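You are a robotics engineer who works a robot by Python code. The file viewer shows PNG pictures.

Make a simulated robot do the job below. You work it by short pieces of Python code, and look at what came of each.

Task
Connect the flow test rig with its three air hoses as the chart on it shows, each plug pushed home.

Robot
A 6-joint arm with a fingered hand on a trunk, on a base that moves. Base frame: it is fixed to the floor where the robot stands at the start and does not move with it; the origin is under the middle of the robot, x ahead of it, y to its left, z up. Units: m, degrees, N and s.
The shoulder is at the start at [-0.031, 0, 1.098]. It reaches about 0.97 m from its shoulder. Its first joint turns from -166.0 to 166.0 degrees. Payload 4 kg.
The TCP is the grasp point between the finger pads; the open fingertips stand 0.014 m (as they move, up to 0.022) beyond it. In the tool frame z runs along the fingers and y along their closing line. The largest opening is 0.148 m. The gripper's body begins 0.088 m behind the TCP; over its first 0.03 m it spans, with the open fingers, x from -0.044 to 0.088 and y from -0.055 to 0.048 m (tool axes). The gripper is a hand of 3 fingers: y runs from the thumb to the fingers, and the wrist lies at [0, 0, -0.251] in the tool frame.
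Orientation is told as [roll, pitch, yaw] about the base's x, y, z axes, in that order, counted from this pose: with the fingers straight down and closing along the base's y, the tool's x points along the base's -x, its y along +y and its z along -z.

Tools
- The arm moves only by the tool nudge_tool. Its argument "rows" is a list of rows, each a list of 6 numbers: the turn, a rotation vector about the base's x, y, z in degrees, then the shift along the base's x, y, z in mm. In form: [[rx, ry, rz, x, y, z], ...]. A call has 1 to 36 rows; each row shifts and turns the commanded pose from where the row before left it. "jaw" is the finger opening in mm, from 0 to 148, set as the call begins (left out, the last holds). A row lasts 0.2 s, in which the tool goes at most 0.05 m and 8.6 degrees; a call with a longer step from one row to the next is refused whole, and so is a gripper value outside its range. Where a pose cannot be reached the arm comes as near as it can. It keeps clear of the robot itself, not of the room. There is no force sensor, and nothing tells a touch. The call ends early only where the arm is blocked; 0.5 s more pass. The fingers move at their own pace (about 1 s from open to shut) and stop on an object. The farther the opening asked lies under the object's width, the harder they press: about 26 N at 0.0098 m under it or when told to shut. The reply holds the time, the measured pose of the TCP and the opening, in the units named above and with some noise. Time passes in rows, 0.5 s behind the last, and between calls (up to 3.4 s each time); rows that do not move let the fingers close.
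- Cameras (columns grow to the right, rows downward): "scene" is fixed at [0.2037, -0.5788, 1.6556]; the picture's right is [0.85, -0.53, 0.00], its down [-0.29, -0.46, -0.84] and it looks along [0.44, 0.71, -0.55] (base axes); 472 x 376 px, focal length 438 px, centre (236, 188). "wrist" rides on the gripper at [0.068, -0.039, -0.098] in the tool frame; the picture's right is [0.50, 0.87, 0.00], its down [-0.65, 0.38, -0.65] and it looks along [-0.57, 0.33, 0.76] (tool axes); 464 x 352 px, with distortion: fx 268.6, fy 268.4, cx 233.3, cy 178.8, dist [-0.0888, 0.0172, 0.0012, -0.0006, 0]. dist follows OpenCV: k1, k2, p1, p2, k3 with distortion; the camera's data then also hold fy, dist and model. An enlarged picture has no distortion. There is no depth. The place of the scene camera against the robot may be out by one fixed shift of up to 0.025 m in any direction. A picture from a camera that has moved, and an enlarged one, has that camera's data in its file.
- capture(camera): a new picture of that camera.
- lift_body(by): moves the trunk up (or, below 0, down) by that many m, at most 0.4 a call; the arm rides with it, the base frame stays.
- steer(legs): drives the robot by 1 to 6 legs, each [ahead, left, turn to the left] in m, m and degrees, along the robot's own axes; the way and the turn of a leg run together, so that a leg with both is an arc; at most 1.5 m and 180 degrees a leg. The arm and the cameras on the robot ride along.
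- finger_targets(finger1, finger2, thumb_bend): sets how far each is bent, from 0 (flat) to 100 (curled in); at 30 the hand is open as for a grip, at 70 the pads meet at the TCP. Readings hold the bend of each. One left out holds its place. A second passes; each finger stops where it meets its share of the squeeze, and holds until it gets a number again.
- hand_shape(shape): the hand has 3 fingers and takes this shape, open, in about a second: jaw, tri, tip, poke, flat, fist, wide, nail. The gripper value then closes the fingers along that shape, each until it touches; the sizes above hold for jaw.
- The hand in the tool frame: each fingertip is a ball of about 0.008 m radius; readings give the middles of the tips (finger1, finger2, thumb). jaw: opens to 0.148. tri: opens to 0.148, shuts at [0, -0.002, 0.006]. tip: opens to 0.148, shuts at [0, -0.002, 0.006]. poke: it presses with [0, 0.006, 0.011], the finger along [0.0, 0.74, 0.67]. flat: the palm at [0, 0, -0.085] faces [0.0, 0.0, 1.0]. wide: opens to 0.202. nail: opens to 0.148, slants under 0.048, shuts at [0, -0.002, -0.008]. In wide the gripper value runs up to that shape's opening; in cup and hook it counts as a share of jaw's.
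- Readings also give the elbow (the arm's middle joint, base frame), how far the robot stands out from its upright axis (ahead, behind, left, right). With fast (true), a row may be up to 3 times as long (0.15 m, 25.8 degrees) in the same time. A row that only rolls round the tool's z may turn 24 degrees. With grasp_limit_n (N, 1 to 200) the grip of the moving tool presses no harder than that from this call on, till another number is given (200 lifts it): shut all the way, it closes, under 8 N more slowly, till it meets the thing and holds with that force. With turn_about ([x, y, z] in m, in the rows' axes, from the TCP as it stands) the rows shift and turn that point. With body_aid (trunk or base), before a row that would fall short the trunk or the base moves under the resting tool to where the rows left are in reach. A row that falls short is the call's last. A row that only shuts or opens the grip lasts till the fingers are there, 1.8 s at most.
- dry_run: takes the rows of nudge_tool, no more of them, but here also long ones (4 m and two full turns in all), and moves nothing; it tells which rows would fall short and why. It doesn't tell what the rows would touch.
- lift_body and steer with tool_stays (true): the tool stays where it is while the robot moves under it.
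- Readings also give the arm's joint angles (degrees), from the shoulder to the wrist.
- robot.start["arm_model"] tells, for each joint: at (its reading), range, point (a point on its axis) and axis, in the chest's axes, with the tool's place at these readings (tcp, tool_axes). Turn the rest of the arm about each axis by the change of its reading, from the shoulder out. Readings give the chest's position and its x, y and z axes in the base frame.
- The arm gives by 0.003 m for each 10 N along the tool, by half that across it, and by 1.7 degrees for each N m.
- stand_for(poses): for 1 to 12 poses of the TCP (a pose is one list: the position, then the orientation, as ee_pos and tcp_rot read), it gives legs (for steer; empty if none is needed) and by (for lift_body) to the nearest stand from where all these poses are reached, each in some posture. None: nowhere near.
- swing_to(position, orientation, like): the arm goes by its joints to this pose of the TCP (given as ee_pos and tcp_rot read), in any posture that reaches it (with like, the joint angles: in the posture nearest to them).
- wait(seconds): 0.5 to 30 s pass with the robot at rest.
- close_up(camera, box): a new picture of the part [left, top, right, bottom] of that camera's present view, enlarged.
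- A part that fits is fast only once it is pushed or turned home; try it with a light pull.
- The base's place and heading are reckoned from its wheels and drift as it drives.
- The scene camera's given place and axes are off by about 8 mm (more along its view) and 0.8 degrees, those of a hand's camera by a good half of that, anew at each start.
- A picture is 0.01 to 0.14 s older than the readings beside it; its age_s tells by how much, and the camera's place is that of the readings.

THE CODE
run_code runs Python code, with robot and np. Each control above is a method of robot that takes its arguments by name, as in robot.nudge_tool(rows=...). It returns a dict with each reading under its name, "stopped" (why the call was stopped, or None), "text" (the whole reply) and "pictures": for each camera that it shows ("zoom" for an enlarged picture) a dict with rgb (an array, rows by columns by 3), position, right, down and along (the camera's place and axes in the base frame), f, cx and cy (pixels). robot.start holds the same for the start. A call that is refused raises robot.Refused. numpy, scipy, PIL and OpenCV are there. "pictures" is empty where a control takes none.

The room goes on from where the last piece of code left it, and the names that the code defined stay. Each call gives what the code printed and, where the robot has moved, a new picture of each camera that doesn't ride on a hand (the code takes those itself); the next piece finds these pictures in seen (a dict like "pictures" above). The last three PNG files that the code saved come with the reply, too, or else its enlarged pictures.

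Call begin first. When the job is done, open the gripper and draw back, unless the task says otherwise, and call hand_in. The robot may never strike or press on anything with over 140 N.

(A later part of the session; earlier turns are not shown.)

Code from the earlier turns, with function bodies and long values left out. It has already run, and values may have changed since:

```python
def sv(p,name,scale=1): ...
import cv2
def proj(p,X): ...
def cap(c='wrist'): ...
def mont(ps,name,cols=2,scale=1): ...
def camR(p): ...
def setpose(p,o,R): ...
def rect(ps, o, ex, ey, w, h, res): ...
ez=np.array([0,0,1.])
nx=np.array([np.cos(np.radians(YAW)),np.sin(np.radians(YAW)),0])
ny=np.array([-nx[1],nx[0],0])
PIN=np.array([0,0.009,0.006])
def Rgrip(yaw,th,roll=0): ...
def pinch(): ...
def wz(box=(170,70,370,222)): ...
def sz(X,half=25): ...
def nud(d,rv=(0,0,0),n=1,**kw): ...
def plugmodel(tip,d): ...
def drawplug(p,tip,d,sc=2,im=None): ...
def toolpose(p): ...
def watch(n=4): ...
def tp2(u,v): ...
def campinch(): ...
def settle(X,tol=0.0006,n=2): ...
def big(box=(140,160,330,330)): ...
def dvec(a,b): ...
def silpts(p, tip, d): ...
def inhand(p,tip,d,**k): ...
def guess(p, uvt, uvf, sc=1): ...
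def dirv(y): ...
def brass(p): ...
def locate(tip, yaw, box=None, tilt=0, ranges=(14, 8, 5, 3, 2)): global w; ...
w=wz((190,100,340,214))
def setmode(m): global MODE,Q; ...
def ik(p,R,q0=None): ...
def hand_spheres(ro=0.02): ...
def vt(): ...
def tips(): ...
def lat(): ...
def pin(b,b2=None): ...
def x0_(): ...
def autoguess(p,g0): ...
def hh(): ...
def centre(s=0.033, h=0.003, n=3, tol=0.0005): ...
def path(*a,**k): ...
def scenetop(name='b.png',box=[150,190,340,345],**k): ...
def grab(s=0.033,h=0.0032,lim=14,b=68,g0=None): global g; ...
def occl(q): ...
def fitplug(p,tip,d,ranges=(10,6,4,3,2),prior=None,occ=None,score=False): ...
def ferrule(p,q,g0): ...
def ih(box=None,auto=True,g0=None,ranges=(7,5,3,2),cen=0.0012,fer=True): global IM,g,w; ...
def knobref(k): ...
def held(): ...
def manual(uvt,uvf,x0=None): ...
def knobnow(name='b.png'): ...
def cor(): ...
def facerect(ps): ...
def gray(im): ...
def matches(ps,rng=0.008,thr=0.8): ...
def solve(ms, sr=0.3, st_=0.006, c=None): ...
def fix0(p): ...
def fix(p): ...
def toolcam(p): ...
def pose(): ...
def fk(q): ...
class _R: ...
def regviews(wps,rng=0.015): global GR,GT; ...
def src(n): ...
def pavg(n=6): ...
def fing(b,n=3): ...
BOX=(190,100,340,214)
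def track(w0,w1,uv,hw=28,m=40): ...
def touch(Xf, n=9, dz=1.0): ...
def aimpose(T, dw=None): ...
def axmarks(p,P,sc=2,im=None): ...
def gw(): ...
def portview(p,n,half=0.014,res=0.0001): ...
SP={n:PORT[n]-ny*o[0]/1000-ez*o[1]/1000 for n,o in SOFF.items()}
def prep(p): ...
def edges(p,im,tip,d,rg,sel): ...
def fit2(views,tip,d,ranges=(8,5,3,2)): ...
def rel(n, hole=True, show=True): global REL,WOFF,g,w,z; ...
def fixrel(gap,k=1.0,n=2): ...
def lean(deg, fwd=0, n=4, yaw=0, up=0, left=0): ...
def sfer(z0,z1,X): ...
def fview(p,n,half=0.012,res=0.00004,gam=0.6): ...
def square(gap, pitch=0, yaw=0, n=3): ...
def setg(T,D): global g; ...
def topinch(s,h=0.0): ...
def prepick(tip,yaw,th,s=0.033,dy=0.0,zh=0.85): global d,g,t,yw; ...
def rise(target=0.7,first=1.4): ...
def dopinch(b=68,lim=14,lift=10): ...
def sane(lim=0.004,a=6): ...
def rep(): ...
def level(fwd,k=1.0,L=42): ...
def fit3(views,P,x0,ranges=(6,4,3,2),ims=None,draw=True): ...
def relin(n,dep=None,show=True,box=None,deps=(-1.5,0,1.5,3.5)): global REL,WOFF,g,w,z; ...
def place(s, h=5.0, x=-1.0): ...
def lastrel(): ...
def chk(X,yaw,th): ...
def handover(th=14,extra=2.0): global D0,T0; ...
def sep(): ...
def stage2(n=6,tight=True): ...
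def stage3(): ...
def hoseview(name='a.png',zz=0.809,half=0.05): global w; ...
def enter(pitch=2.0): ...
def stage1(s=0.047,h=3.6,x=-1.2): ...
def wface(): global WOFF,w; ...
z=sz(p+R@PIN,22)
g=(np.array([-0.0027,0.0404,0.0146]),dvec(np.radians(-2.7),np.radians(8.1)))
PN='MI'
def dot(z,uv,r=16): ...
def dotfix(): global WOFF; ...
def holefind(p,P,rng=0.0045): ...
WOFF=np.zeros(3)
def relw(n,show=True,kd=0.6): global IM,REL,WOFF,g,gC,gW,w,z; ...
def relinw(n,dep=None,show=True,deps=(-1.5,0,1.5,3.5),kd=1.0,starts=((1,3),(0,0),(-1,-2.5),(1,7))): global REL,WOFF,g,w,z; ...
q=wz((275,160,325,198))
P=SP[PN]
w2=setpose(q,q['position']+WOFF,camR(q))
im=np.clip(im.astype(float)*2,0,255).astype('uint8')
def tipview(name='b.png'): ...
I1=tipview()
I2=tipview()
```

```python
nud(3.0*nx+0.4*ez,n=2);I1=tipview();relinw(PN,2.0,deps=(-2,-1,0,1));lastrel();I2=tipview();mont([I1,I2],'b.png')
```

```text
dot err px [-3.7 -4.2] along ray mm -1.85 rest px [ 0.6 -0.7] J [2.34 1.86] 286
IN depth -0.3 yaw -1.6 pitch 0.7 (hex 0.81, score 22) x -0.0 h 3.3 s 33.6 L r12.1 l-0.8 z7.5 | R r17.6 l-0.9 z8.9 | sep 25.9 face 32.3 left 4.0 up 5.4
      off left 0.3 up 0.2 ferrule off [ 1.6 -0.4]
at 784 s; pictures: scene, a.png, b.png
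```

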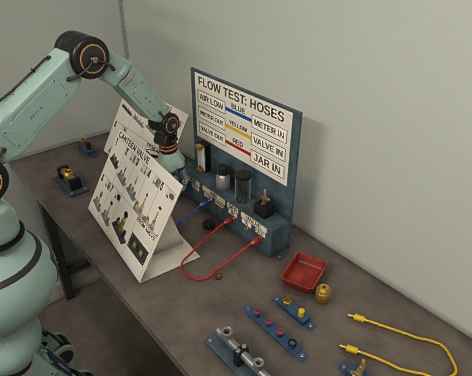

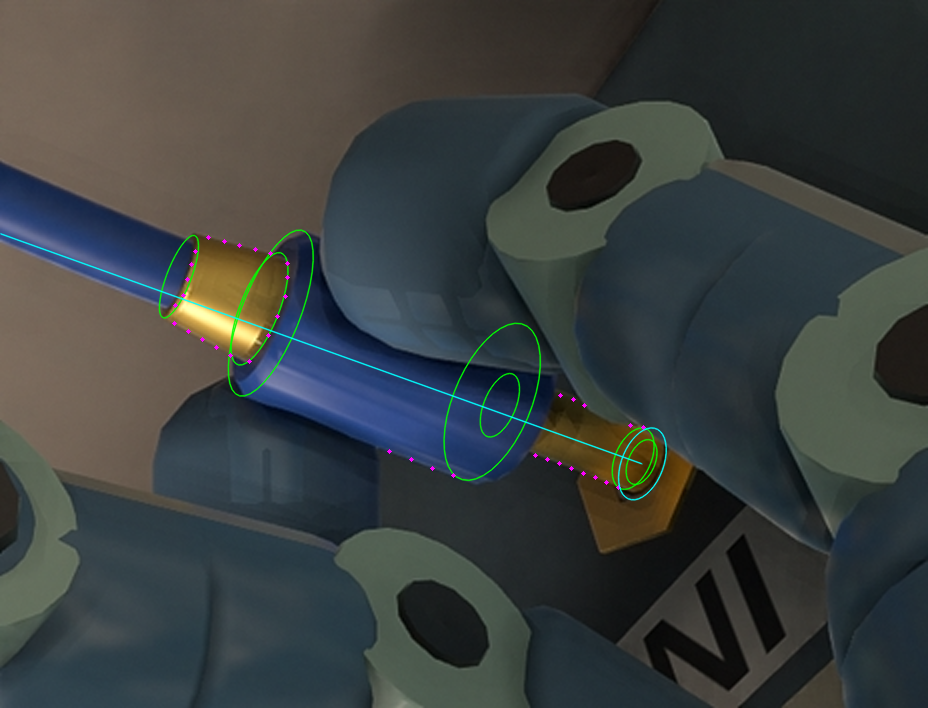

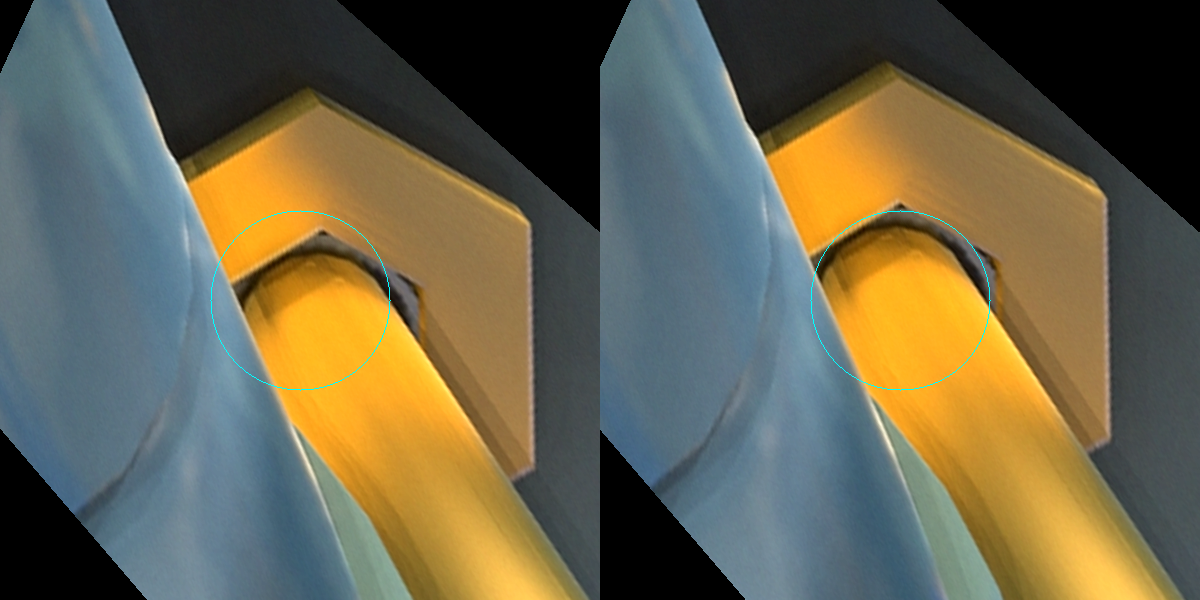

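```python
nud(3.0*nx+0.3*ez-0.3*ny,n=2);relinw(PN,4.0,deps=(-2,-1,0,1),kd=0,starts=((1,3),(0,0),(-1,-2.5),(1,7),(3,5),(-2,5)));lastrel();dotfix()
```

```text
IN depth 3.3 yaw 2.8 pitch 4.0 (hex 0.78, score 23) x -0.3 h 3.2 s 34.0 L r13.1 l-0.1 z7.4 | R r17.6 l-0.9 z8.9 | sep 27.1 face 29.2 left 2.7 up 5.2
      off left 1.7 up 2.0 ferrule off [-0.4 -1.1]
dot err px [-2.9 -3.3] along ray mm -1.45 rest px [ 0.5 -0.6] J [2.31 1.89] 291
at 785 s; pictures: scene, a.png, b.png
```

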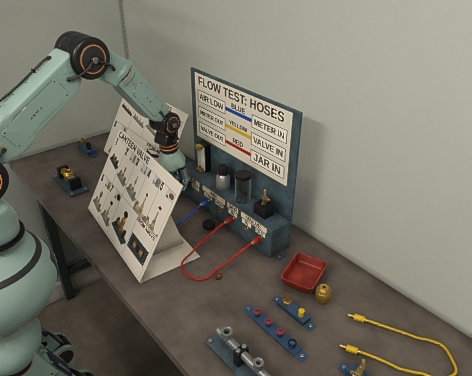

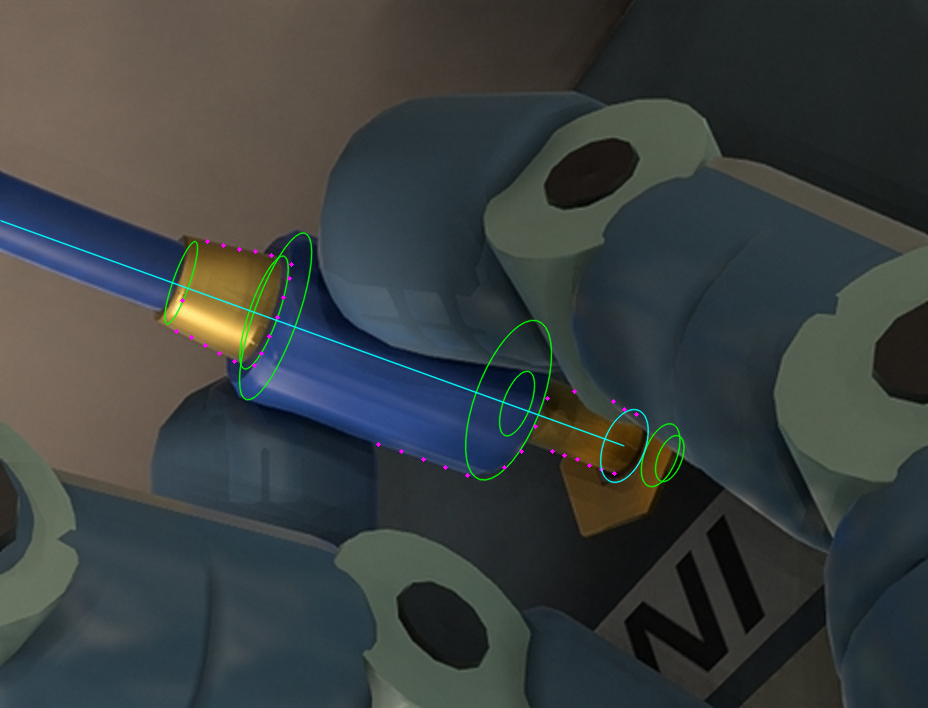

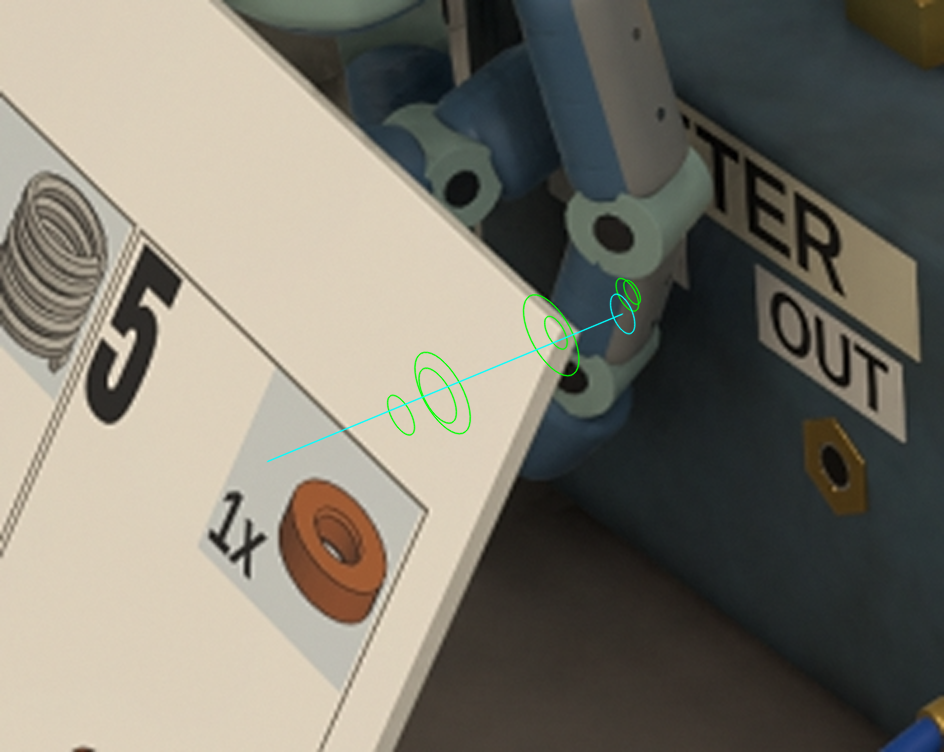

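```python
def relinw(n,dep=None,show=True,deps=(-1.5,0,1.5,3.5),kd=0,starts=((1,3),(0,0),(-1,-2.5),(1,7)),bias=0.003):
    global w,z,g,WOFF,REL
    P=SP[n];w=wz(BOX);z=sz(P-0.03*nx,18);dep=-REL['gap']*1000 if dep is None else dep
    dy,dz,sc=holefind(w,P-WOFF,rng=0.0035);Pw=P-WOFF+dy*ny+dz*ez;r=Pw-w['position'];r/=np.linalg.norm(r)
    if sc>0.5: o=P-Pw;WOFF=o-r*(o@r)
    k,r=dotfix() if kd else (0,r);off=WOFF+np.clip(kd*k,-3,3)/1000*r
    w1=setpose(w,w['position']+off,camR(w));p,R=toolpose(w1);occ=occl(toolcam(w))
    w2=setpose(w,w['position']+off+bias*r,camR(w))
    def selw(X,N,tag,uv):
        ii=np.clip(np.round(uv).astype(int),0,[463,351]);return ((occ[ii[:,1],ii[:,0]]==0)|np.isin(tag,['fer','fer0','fer1']))&((X-P)@nx<-0.001)
    vs=[(w2,selw)];ims=[prep(w2)]
    t,d,E,s2,x=max((fit3(vs,P,[dep+a,b,c,0.2,0.2],ims=ims) for a in deps for b,c in starts),key=lambda r:r[3])
    g=(R.T@(t-p),R.T@d);REL=dict(gap=-x[0]/1000,left=x[3]/1000,up=x[4]/1000,yaw=x[1],pitch=x[2],t=t,d=d)
    c=g[0]-g[1]*((g[0]-PIN)@g[1]);e=p+R@PIN-P
    print('IN depth %.1f yaw %.1f pitch %.1f (hex %.2f, score %.0f) x %.1f'%(x[0],x[1],x[2],sc,s2,(c[0]-x0_())*1e3),hh(),lat(),'face %.1f left %.1f up %.1f'%(-e@nx*1e3,e@ny*1e3,e[2]*1e3))
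    if show:
        im=drawplug(w2,t,d);tg,n2,wg=E[0]
        for q_,o in zip(tg,wg):
            if o>0:cv2.circle(im,tuple(np.round(q_*2).astype(int).tolist()),2,(255,0,255),-1)
        sv({'rgb':axmarks(w2,P,im=im)},'a.png');sv({'rgb':axmarks(z,P,im=drawplug(z,t,d))},'b.png')
relinw(PN,4.5,deps=(-1,0,1));lastrel()
nud(1.5*nx-0.4*ny);relinw(PN,4.5,deps=(-1,0,1));lastrel()
```

```text
IN depth 3.7 yaw 2.0 pitch 2.8 (hex 0.85, score 23) x -0.9 h 4.2 s 34.4 L r13.1 l-0.1 z7.4 | R r17.6 l-0.9 z8.9 | sep 27.1 face 29.2 left 2.8 up 5.2
      off left 0.7 up 0.3 ferrule off [-0.8 -1.8]
IN depth 3.5 yaw 2.7 pitch 3.5 (hex 0.86, score 24) x 0.6 h 3.9 s 34.6 L r11.7 l0.1 z6.9 | R r17.6 l-2.4 z7.7 | sep 26.6 face 28.3 left 3.4 up 5.7
      off left 2.2 up 2.2 ferrule off [ 0.2 -0.4]
at 785 s; pictures: scene, a.png, b.png
```

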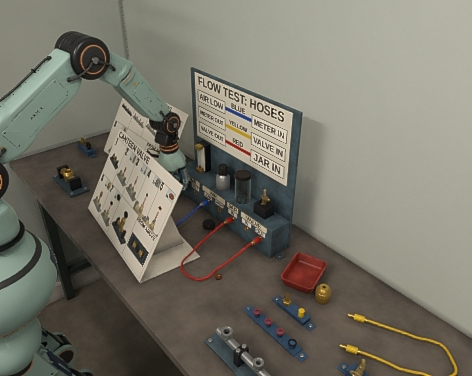

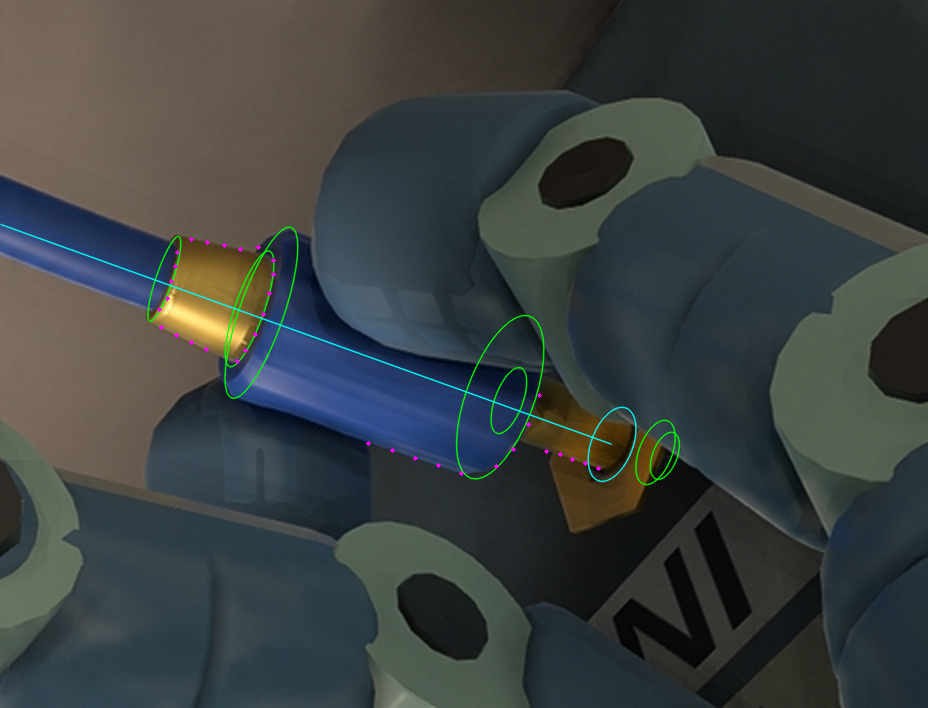

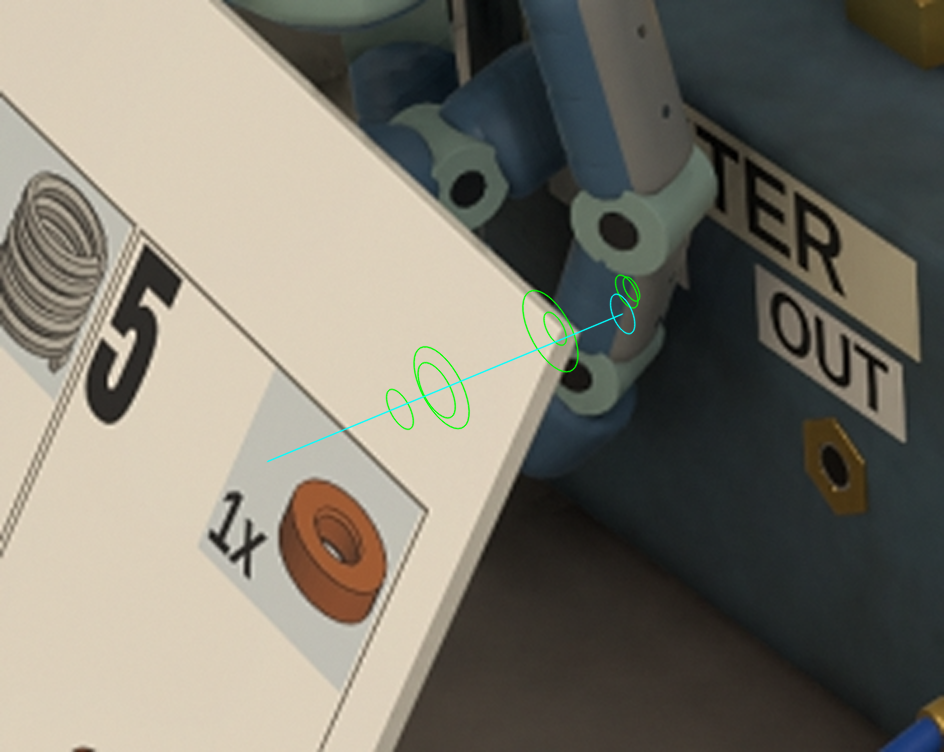

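```python
nud(-2.5*nx);pin(62);nud(-7*nx,n=2)
relinw(PN,4.0,deps=(-1,0,1),starts=((0,6),(2,4),(-2,7)));lastrel()
```

```text
pin 62 62 [63.0, 62.0, 100.0] L r22.7 l-0.1 z5.1 | R r22.9 l0.1 z7.7 | sep 39.5 786.7
IN depth 4.2 yaw 3.2 pitch 4.6 (hex 2.05, score 33) x -4.0 h 8.5 s 37.6 L r22.7 l-0.1 z5.1 | R r21.9 l-0.3 z6.0 | sep 38.7 face 36.2 left 2.1 up 5.4
      off left 0.3 up 0.5 ferrule off [-2.1 -2.9]
at 787 s; pictures: scene, a.png, b.png
```

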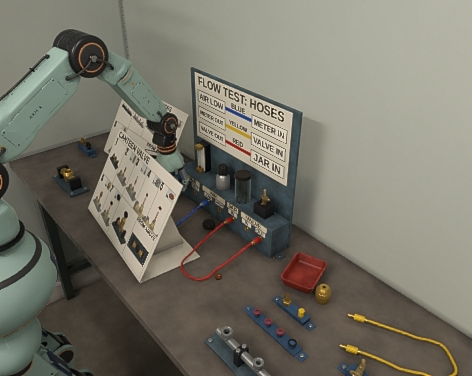

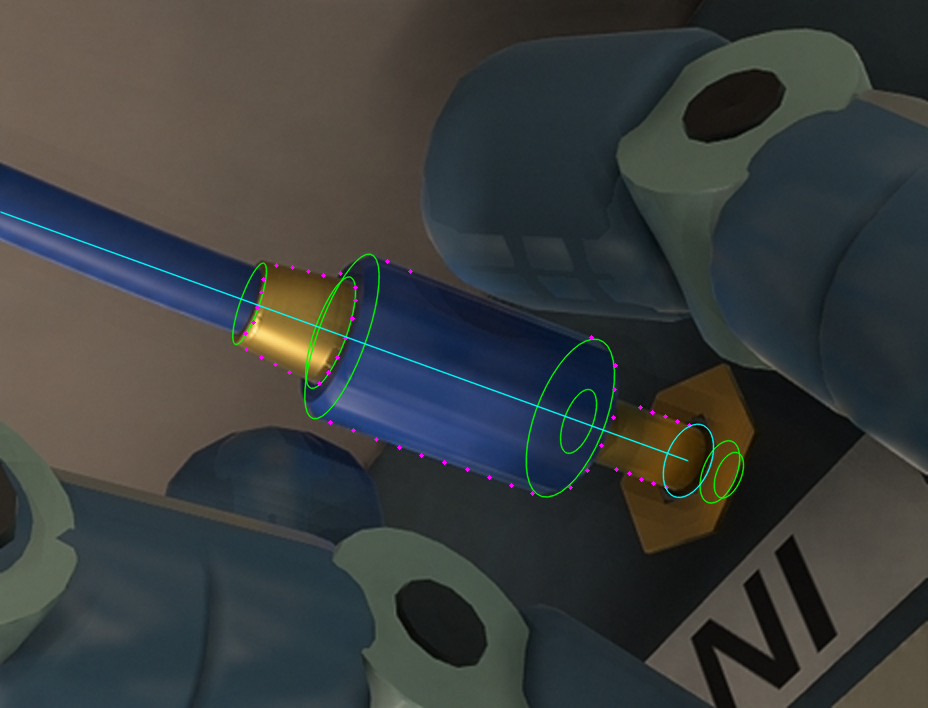

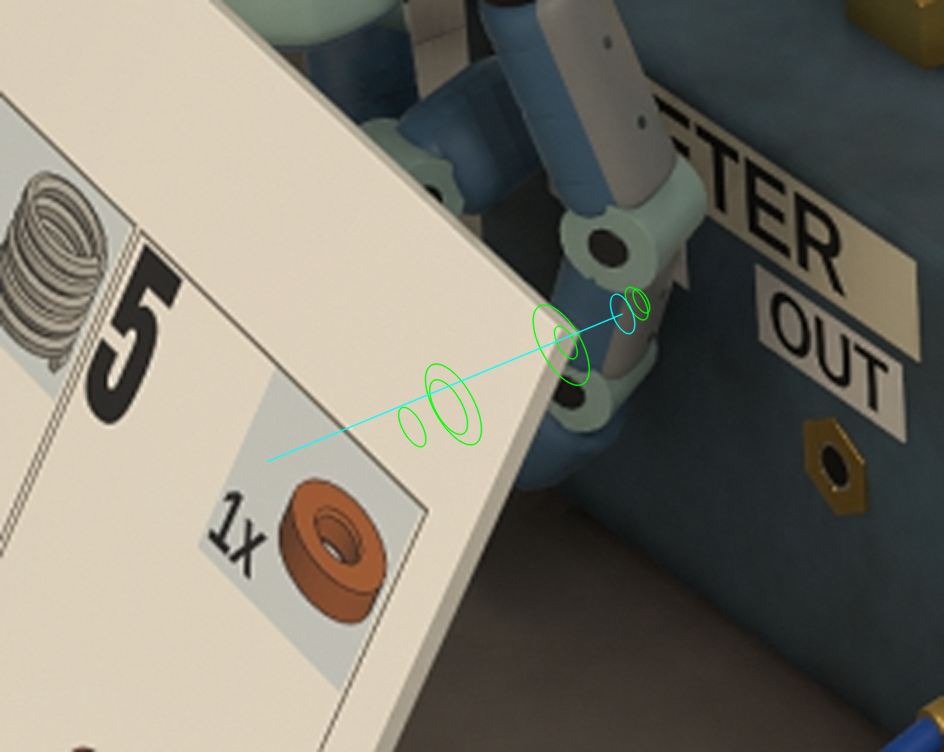

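```python
T0=REL['t'].copy();D0=REL['d'].copy()
path([(T0-WOFF-0.047*D0+[0,0,0.005],Rgrip(8.7,11))],step=0.005,astep=3)
setg(T0,D0);relinw(PN,4.2,deps=(-1,0,1),starts=((0,6),(3,4),(-2,7)));lastrel()
```

```text
rows 3 q end [ -6.  44. 100.  -5.  20.  12.]  {'card': (24, 'wrist'), 'rib': (27, 'cam'), 'card2': (29, 'finger'), 'rigbox': (20, 'thumb'), 'shelf': (38, 'thumb')}
pinch [0.709  0.6009 0.8495] yaw 8.7 j [-5.9, 44.2, 0.0, 100.4, -4.6, 19.5, 11.2] t 788.5
IN depth 3.1 yaw 4.1 pitch 5.8 (hex 1.47, score 34) x 0.1 h 6.5 s 42.9 L r22.7 l-0.1 z5.1 | R r21.9 l-0.3 z6.0 | sep 38.7 face 42.0 left -1.9 up 2.8
      off left 1.5 up 1.3 ferrule off [-1.6 -3. ]
at 788 s; pictures: scene, a.png, b.png
```

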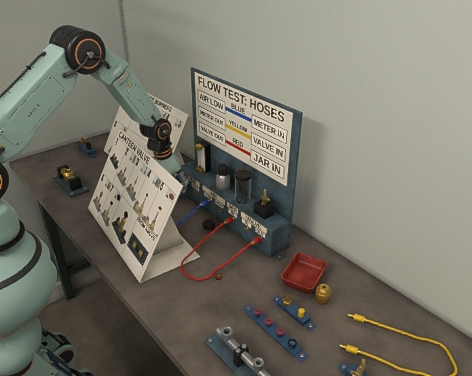

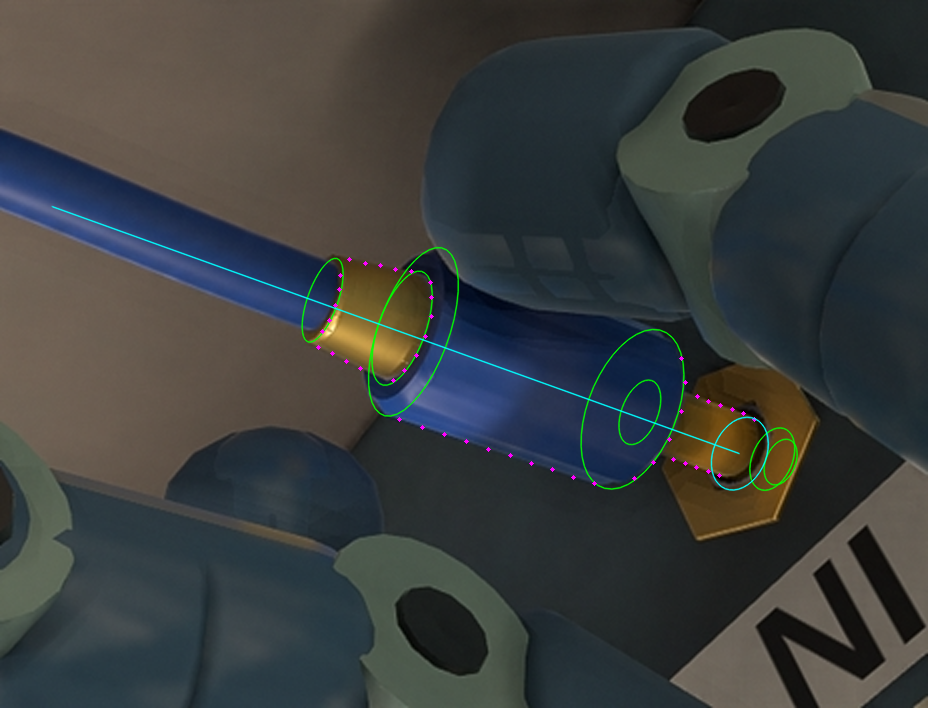

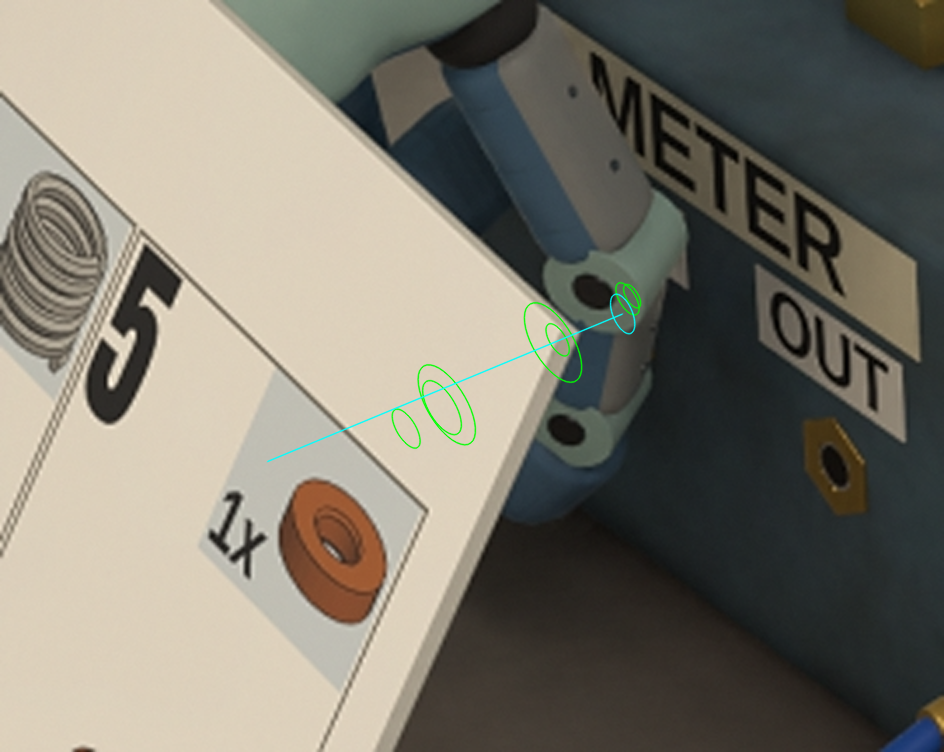

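```python
relin2=relin;relin=relinw
place(0.0465,3.6,x=-0.8);pin(66);nud([0,0,0],grasp_limit_n=40);pin(68.3);relin(PN,4.0,deps=(0,1));lastrel()
```

```text
move [-1.5  0.8 -2.4]
pin 66 66 [66.0, 66.0, 100.0] L r16.0 l0.0 z5.9 | R r16.0 l-0.6 z5.4 | sep 28.1 790.1
pin 68.3 68.3 [68.0, 68.0, 100.0] L r12.0 l0.4 z4.5 | R r10.6 l0.3 z5.1 | sep 19.6 791.7
IN depth 1.8 yaw -0.6 pitch -0.3 (hex 1.13, score 23) x 2.2 h -1.4 s 47.8 L r12.0 l0.4 z4.5 | R r10.6 l0.3 z5.1 | sep 19.6 face 42.6 left -1.9 up -1.5
      off left 0.7 up 0.1 ferrule off [1.2 0.4]
at 792 s; pictures: scene, a.png, b.png
```

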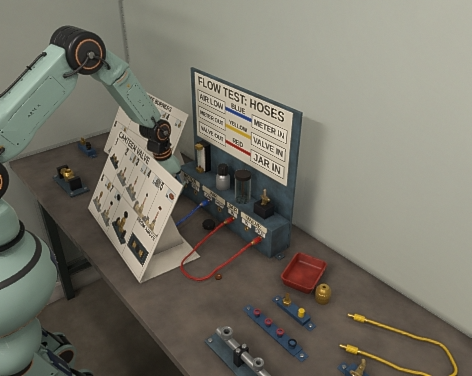

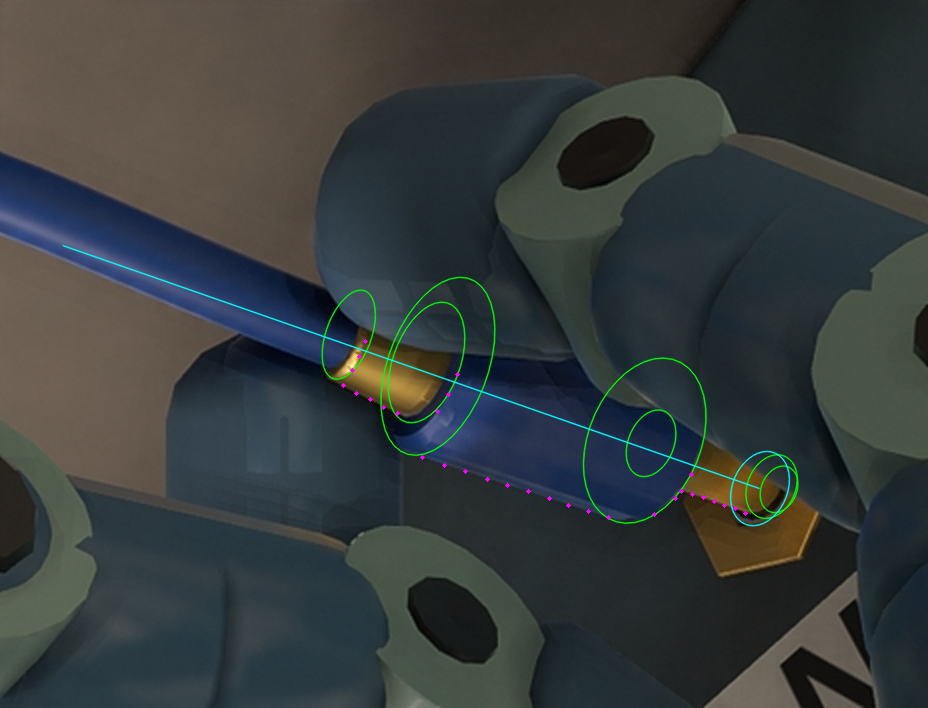

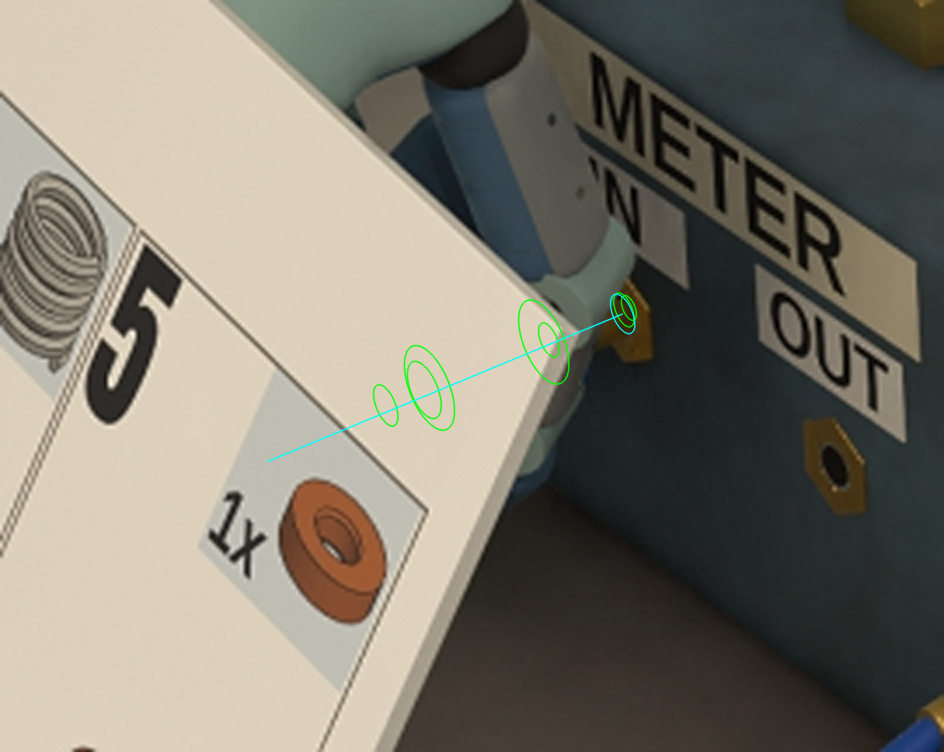

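```python
nud(2.0*nx+2.2*ez+1.2*ny,n=2);I1,f=wface()
nud(2.5*nx+2.0*ez+0.8*ny,n=2);I2,f=wface()
relin(PN,5,deps=(-1,1,3,4.5));lastrel()
mont([I1,I2],'b.png',scale=0.8)
```

```text
face 40.7 left -1.4 up 0.7 hex 0.89 L r13.3 l2.0 z5.3 | R r9.5 l1.0 z5.4 | sep 20.2
face 38.8 left -0.3 up 2.6 hex 0.70 L r11.6 l2.7 z4.0 | R r9.2 l-0.2 z4.5 | sep 19.5
IN depth 4.2 yaw -0.8 pitch -2.2 (hex 0.70, score 23) x -0.1 h 1.4 s 48.4 L r11.6 l2.7 z4.0 | R r9.2 l-0.2 z4.5 | sep 19.5 face 38.8 left -0.4 up 2.7
      off left 0.5 up 0.2 ferrule off [1.1 1.9]
at 793 s; pictures: scene, a.png, b.png
```

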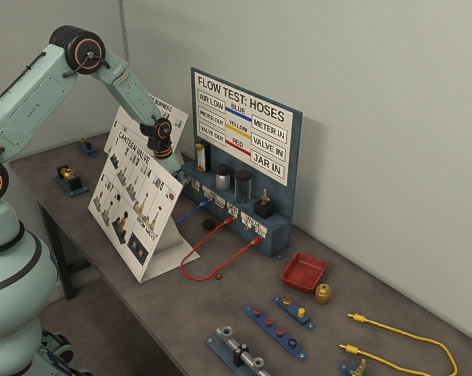

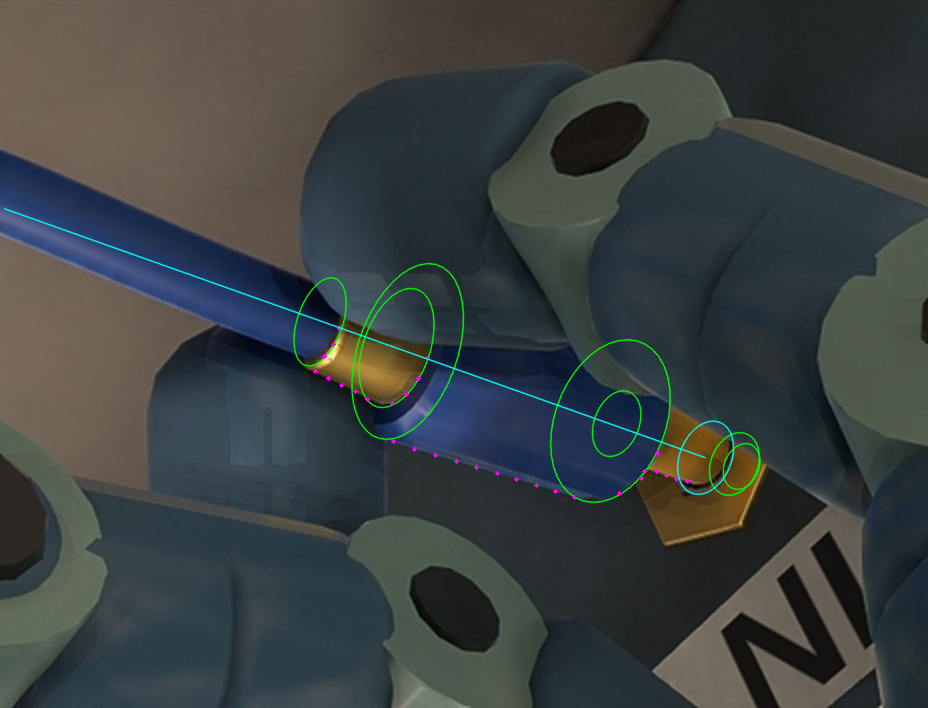

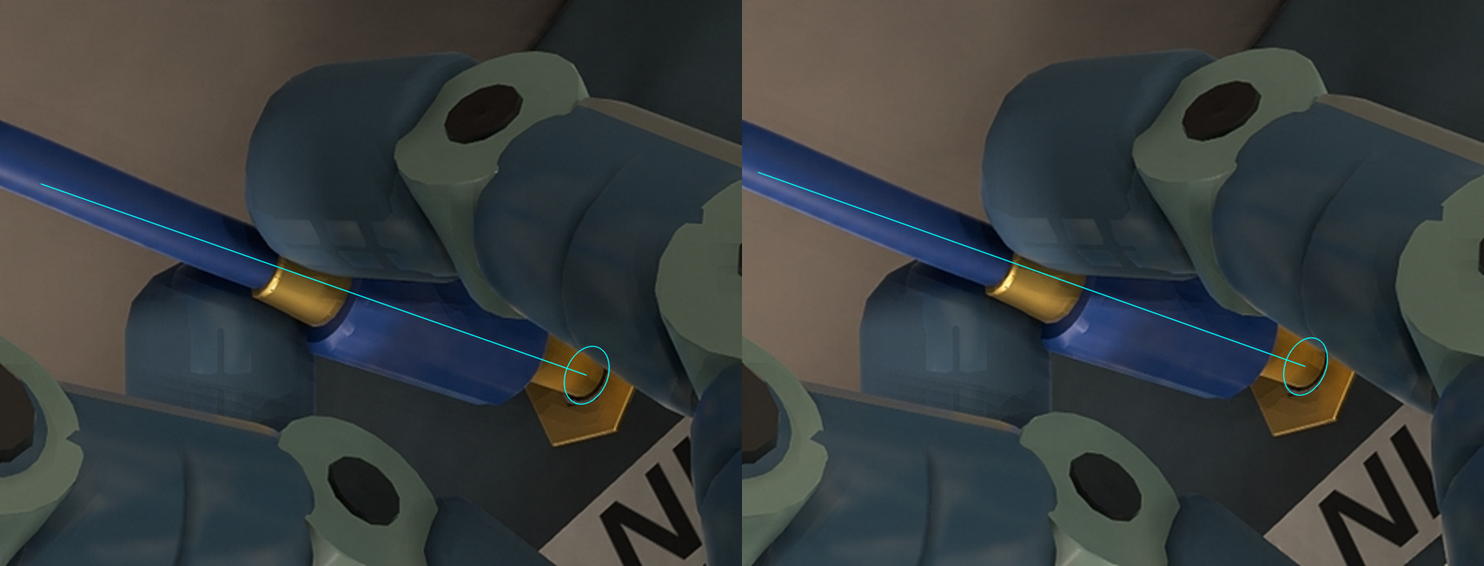

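```python
nud(2.5*nx+0.8*ez+0.7*ny,n=2);I1,f=wface()
nud(2.2*nx+0.4*ez+0.3*ny,n=2);I2,f=wface()
relin(PN,8,deps=(-2,0,1.5,3));lastrel()
mont([I1,I2],'b.png',scale=0.8)
```

```text
face 37.6 left 0.5 up 3.8 hex 0.85 L r12.3 l3.4 z4.5 | R r8.2 l-1.5 z4.6 | sep 20.1
face 35.0 left 0.6 up 3.6 hex 0.79 L r12.3 l3.4 z4.5 | R r8.2 l-1.5 z4.6 | sep 20.1
IN depth 6.2 yaw -1.5 pitch -2.9 (hex 0.78, score 20) x -1.4 h 1.3 s 47.6 L r12.3 l3.4 z4.5 | R r8.2 l-1.5 z4.6 | sep 20.1 face 35.0 left 0.6 up 3.6
      off left 0.5 up 0.2 ferrule off [1.6 2.3]
at 795 s; pictures: scene, a.png, b.png
```

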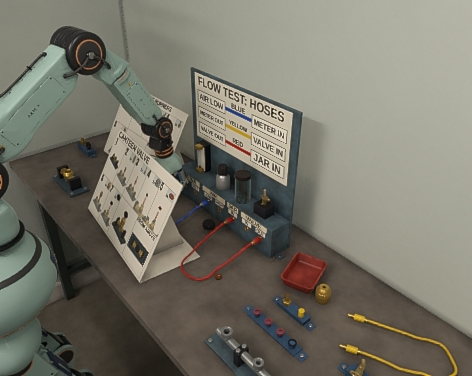

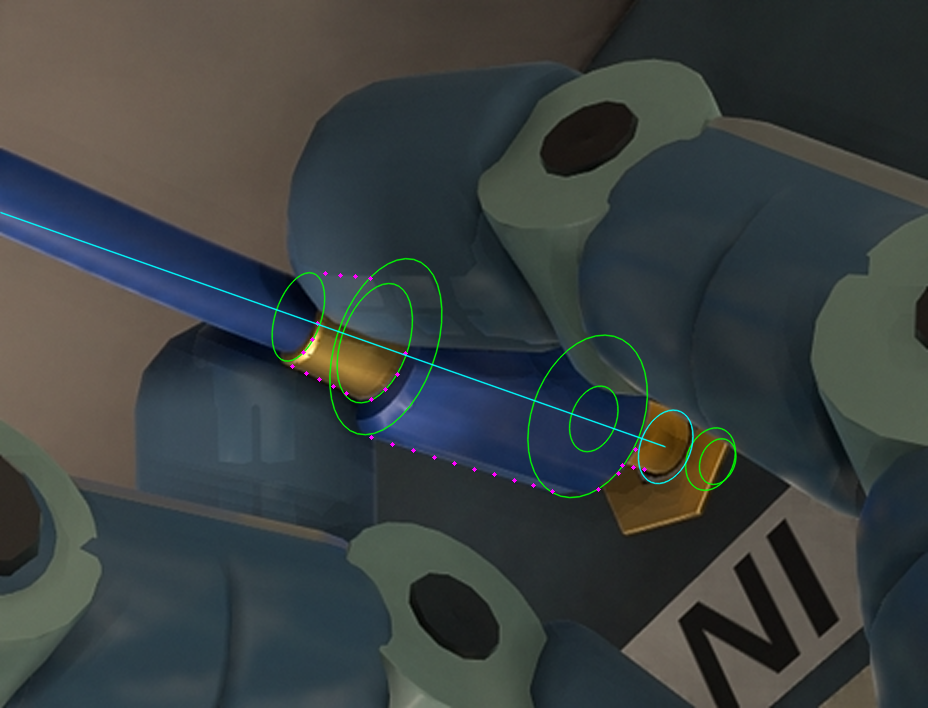

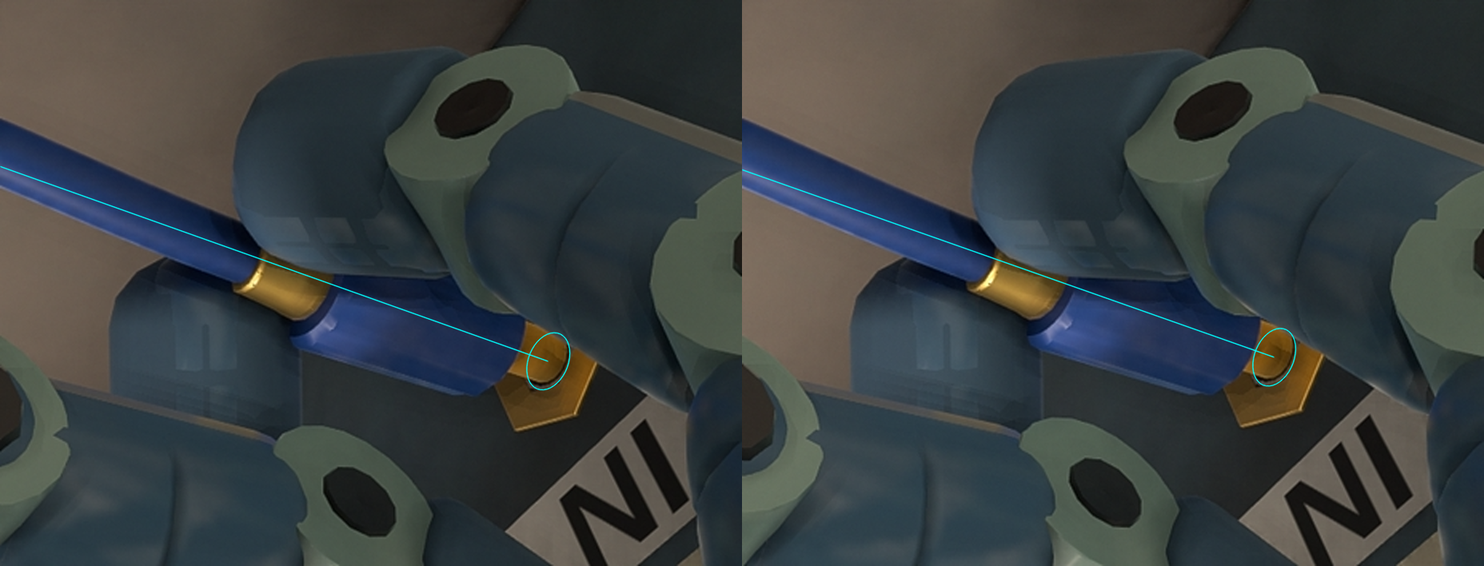

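```python
nud(2.0*nx-0.3*ez,n=2);I1,f=wface()
pin(70.5);I2,f=wface()
relin(PN,9,deps=(-2,0,1.5,3,5));lastrel()
mont([I1,I2],'b.png',scale=0.8)
```

```text
face 33.4 left 0.8 up 3.5 hex 0.76 L r12.3 l3.4 z4.5 | R r8.2 l-1.5 z4.6 | sep 20.1
pin 70.5 70.5 [68.0, 67.0, 100.0] L r8.8 l-0.0 z8.5 | R r12.2 l-1.5 z9.1 | sep 18.9 796.0
face 35.9 left 0.2 up 3.6 hex 0.58 L r8.8 l-0.0 z8.5 | R r12.2 l-1.5 z9.1 | sep 18.9
IN depth 8.5 yaw -0.0 pitch 2.0 (hex 0.57, score 13) x 0.6 h 1.6 s 47.0 L r8.8 l-0.0 z8.5 | R r12.2 l-1.5 z9.1 | sep 18.9 face 34.7 left 1.6 up 3.8
      off left 0.3 up 0.1 ferrule off [ 0.4 -1.3]
at 796 s; pictures: scene, a.png, b.png
```

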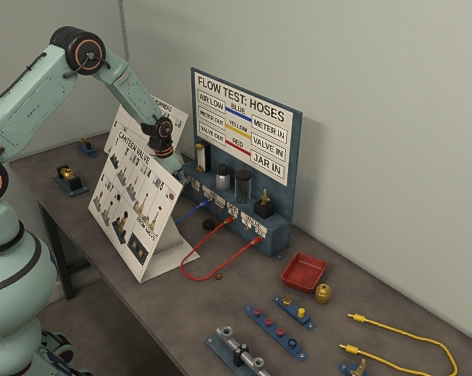

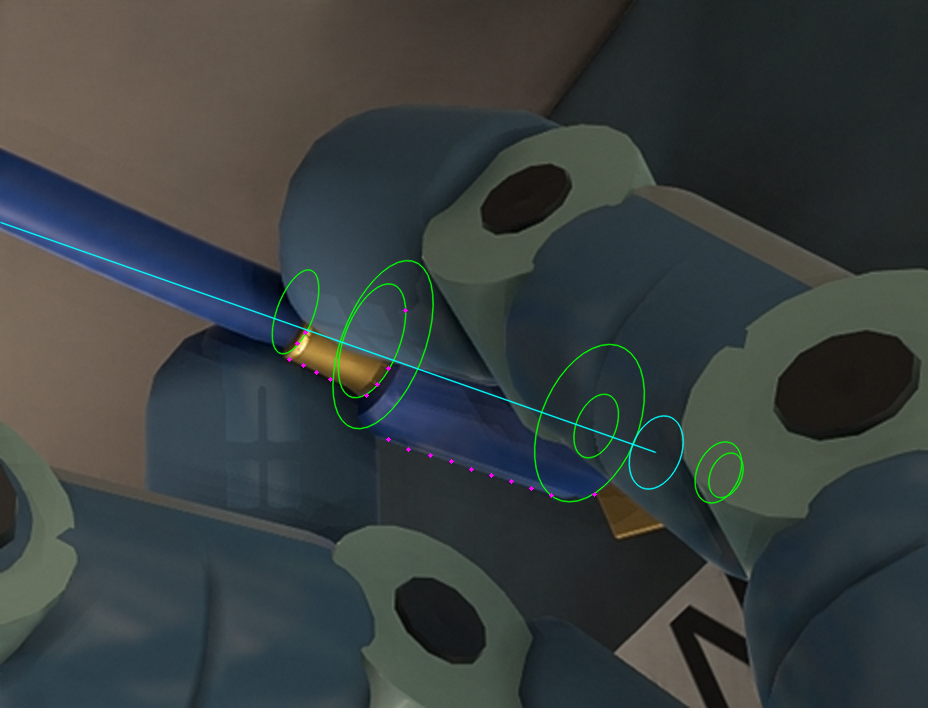

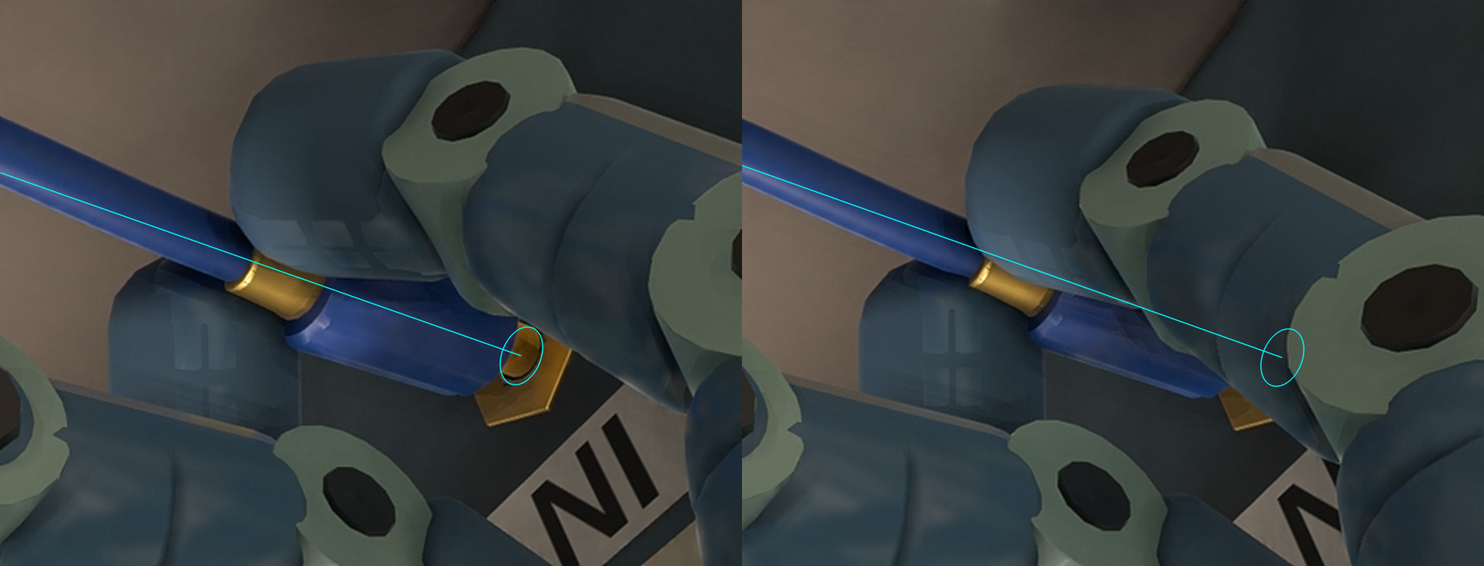

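```python
Is=[]
for k in range(4):
    nud(1.8*nx+(0.4 if k<3 else 0)*ez,n=1);I,f=wface();Is.append(I)
    if sep()>24 or f<26.5:break
mont(Is,'b.png',scale=0.7)
```

```text
face 30.3 left 0.8 up 3.5 hex 0.61 L r10.7 l3.9 z6.3 | R r8.9 l-3.3 z5.9 | sep 20.5
face 29.4 left 1.7 up 4.4 hex 0.65 L r9.8 l3.2 z7.4 | R r10.6 l-4.8 z7.7 | sep 21.7
face 28.4 left 2.3 up 5.8 hex 0.43 L r8.1 l3.8 z9.2 | R r10.2 l-4.0 z5.8 | sep 20.0
face 26.5 left 1.2 up 5.2 hex 0.37 L r11.0 l5.4 z10.0 | R r6.5 l-2.1 z6.1 | sep 19.3
at 799 s; pictures: scene, b.png
```

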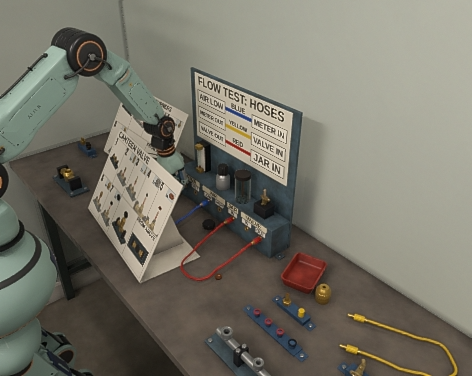

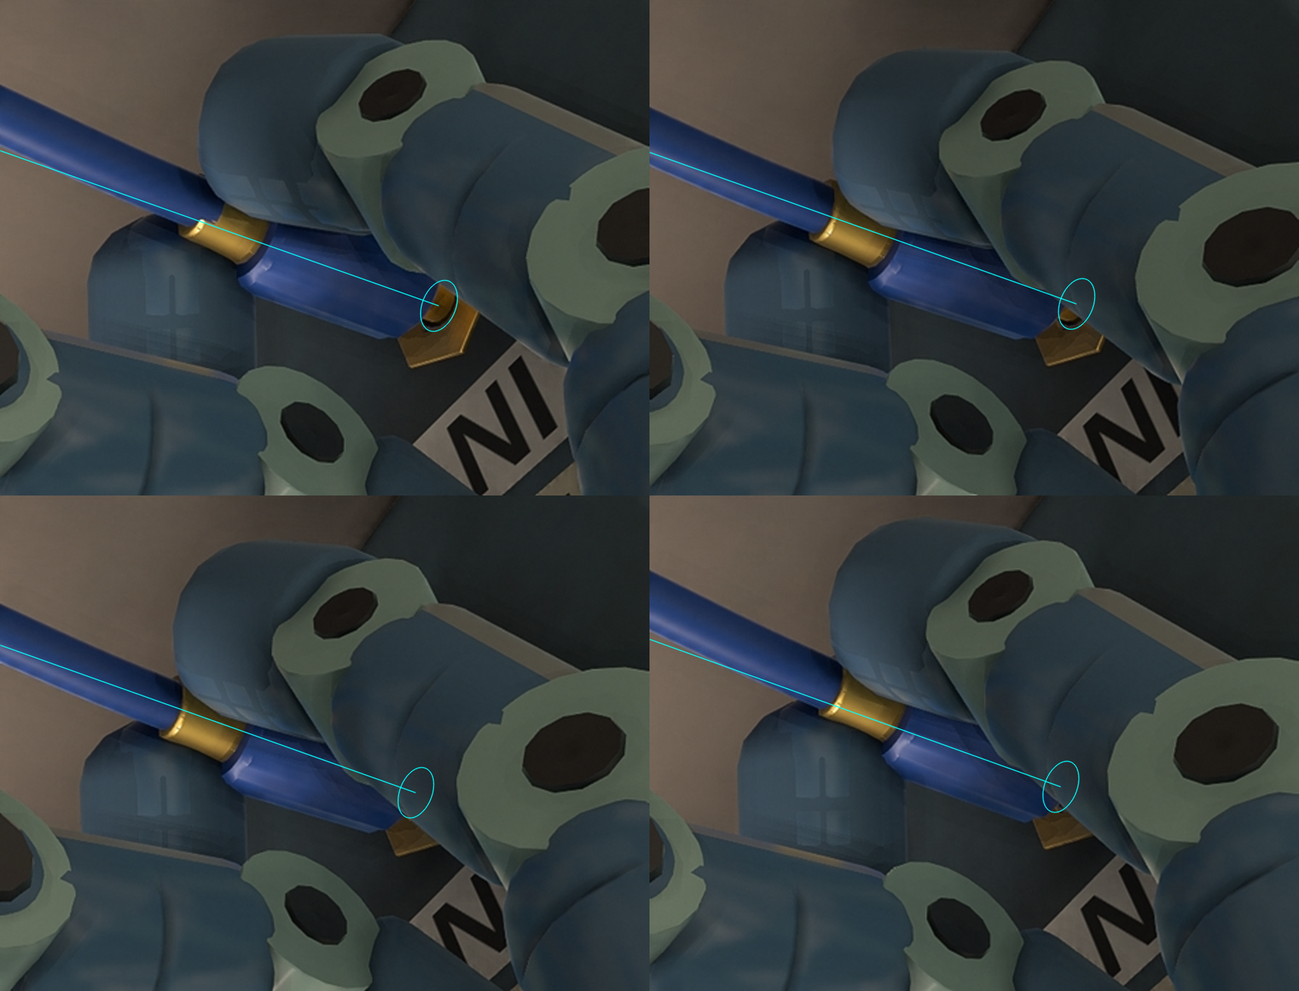

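```python
chk(pinch(),8.7,14)
Is=[]
lean(3,fwd=1.0,n=3,left=-0.8,up=-0.3);I,f=wface();Is.append(I)
nud(1.5*nx);I,f=wface();Is.append(I)
mont(Is,'b.png',scale=0.8)
```

```text
(array([0.72 , 0.605, 0.852]), 8.7, 14) q [ -6.  44. 100.  -8.  17.  15.] ok {'card': (23, 'wrist'), 'rib': (36, 'cam'), 'card2': (23, 'finger'), 'rigbox': (9, 'thumb'), 'shelf': (27, 'thumb'), 'table': (45, 'tip')}
face 26.2 left 1.2 up 5.1 hex 0.06 L r10.4 l5.9 z9.0 | R r6.5 l-2.1 z6.1 | sep 18.9
face 26.0 left 1.0 up 5.1 hex 0.02 L r10.4 l5.9 z9.0 | R r6.5 l-2.1 z6.1 | sep 18.9
at 800 s; pictures: scene, b.png
```

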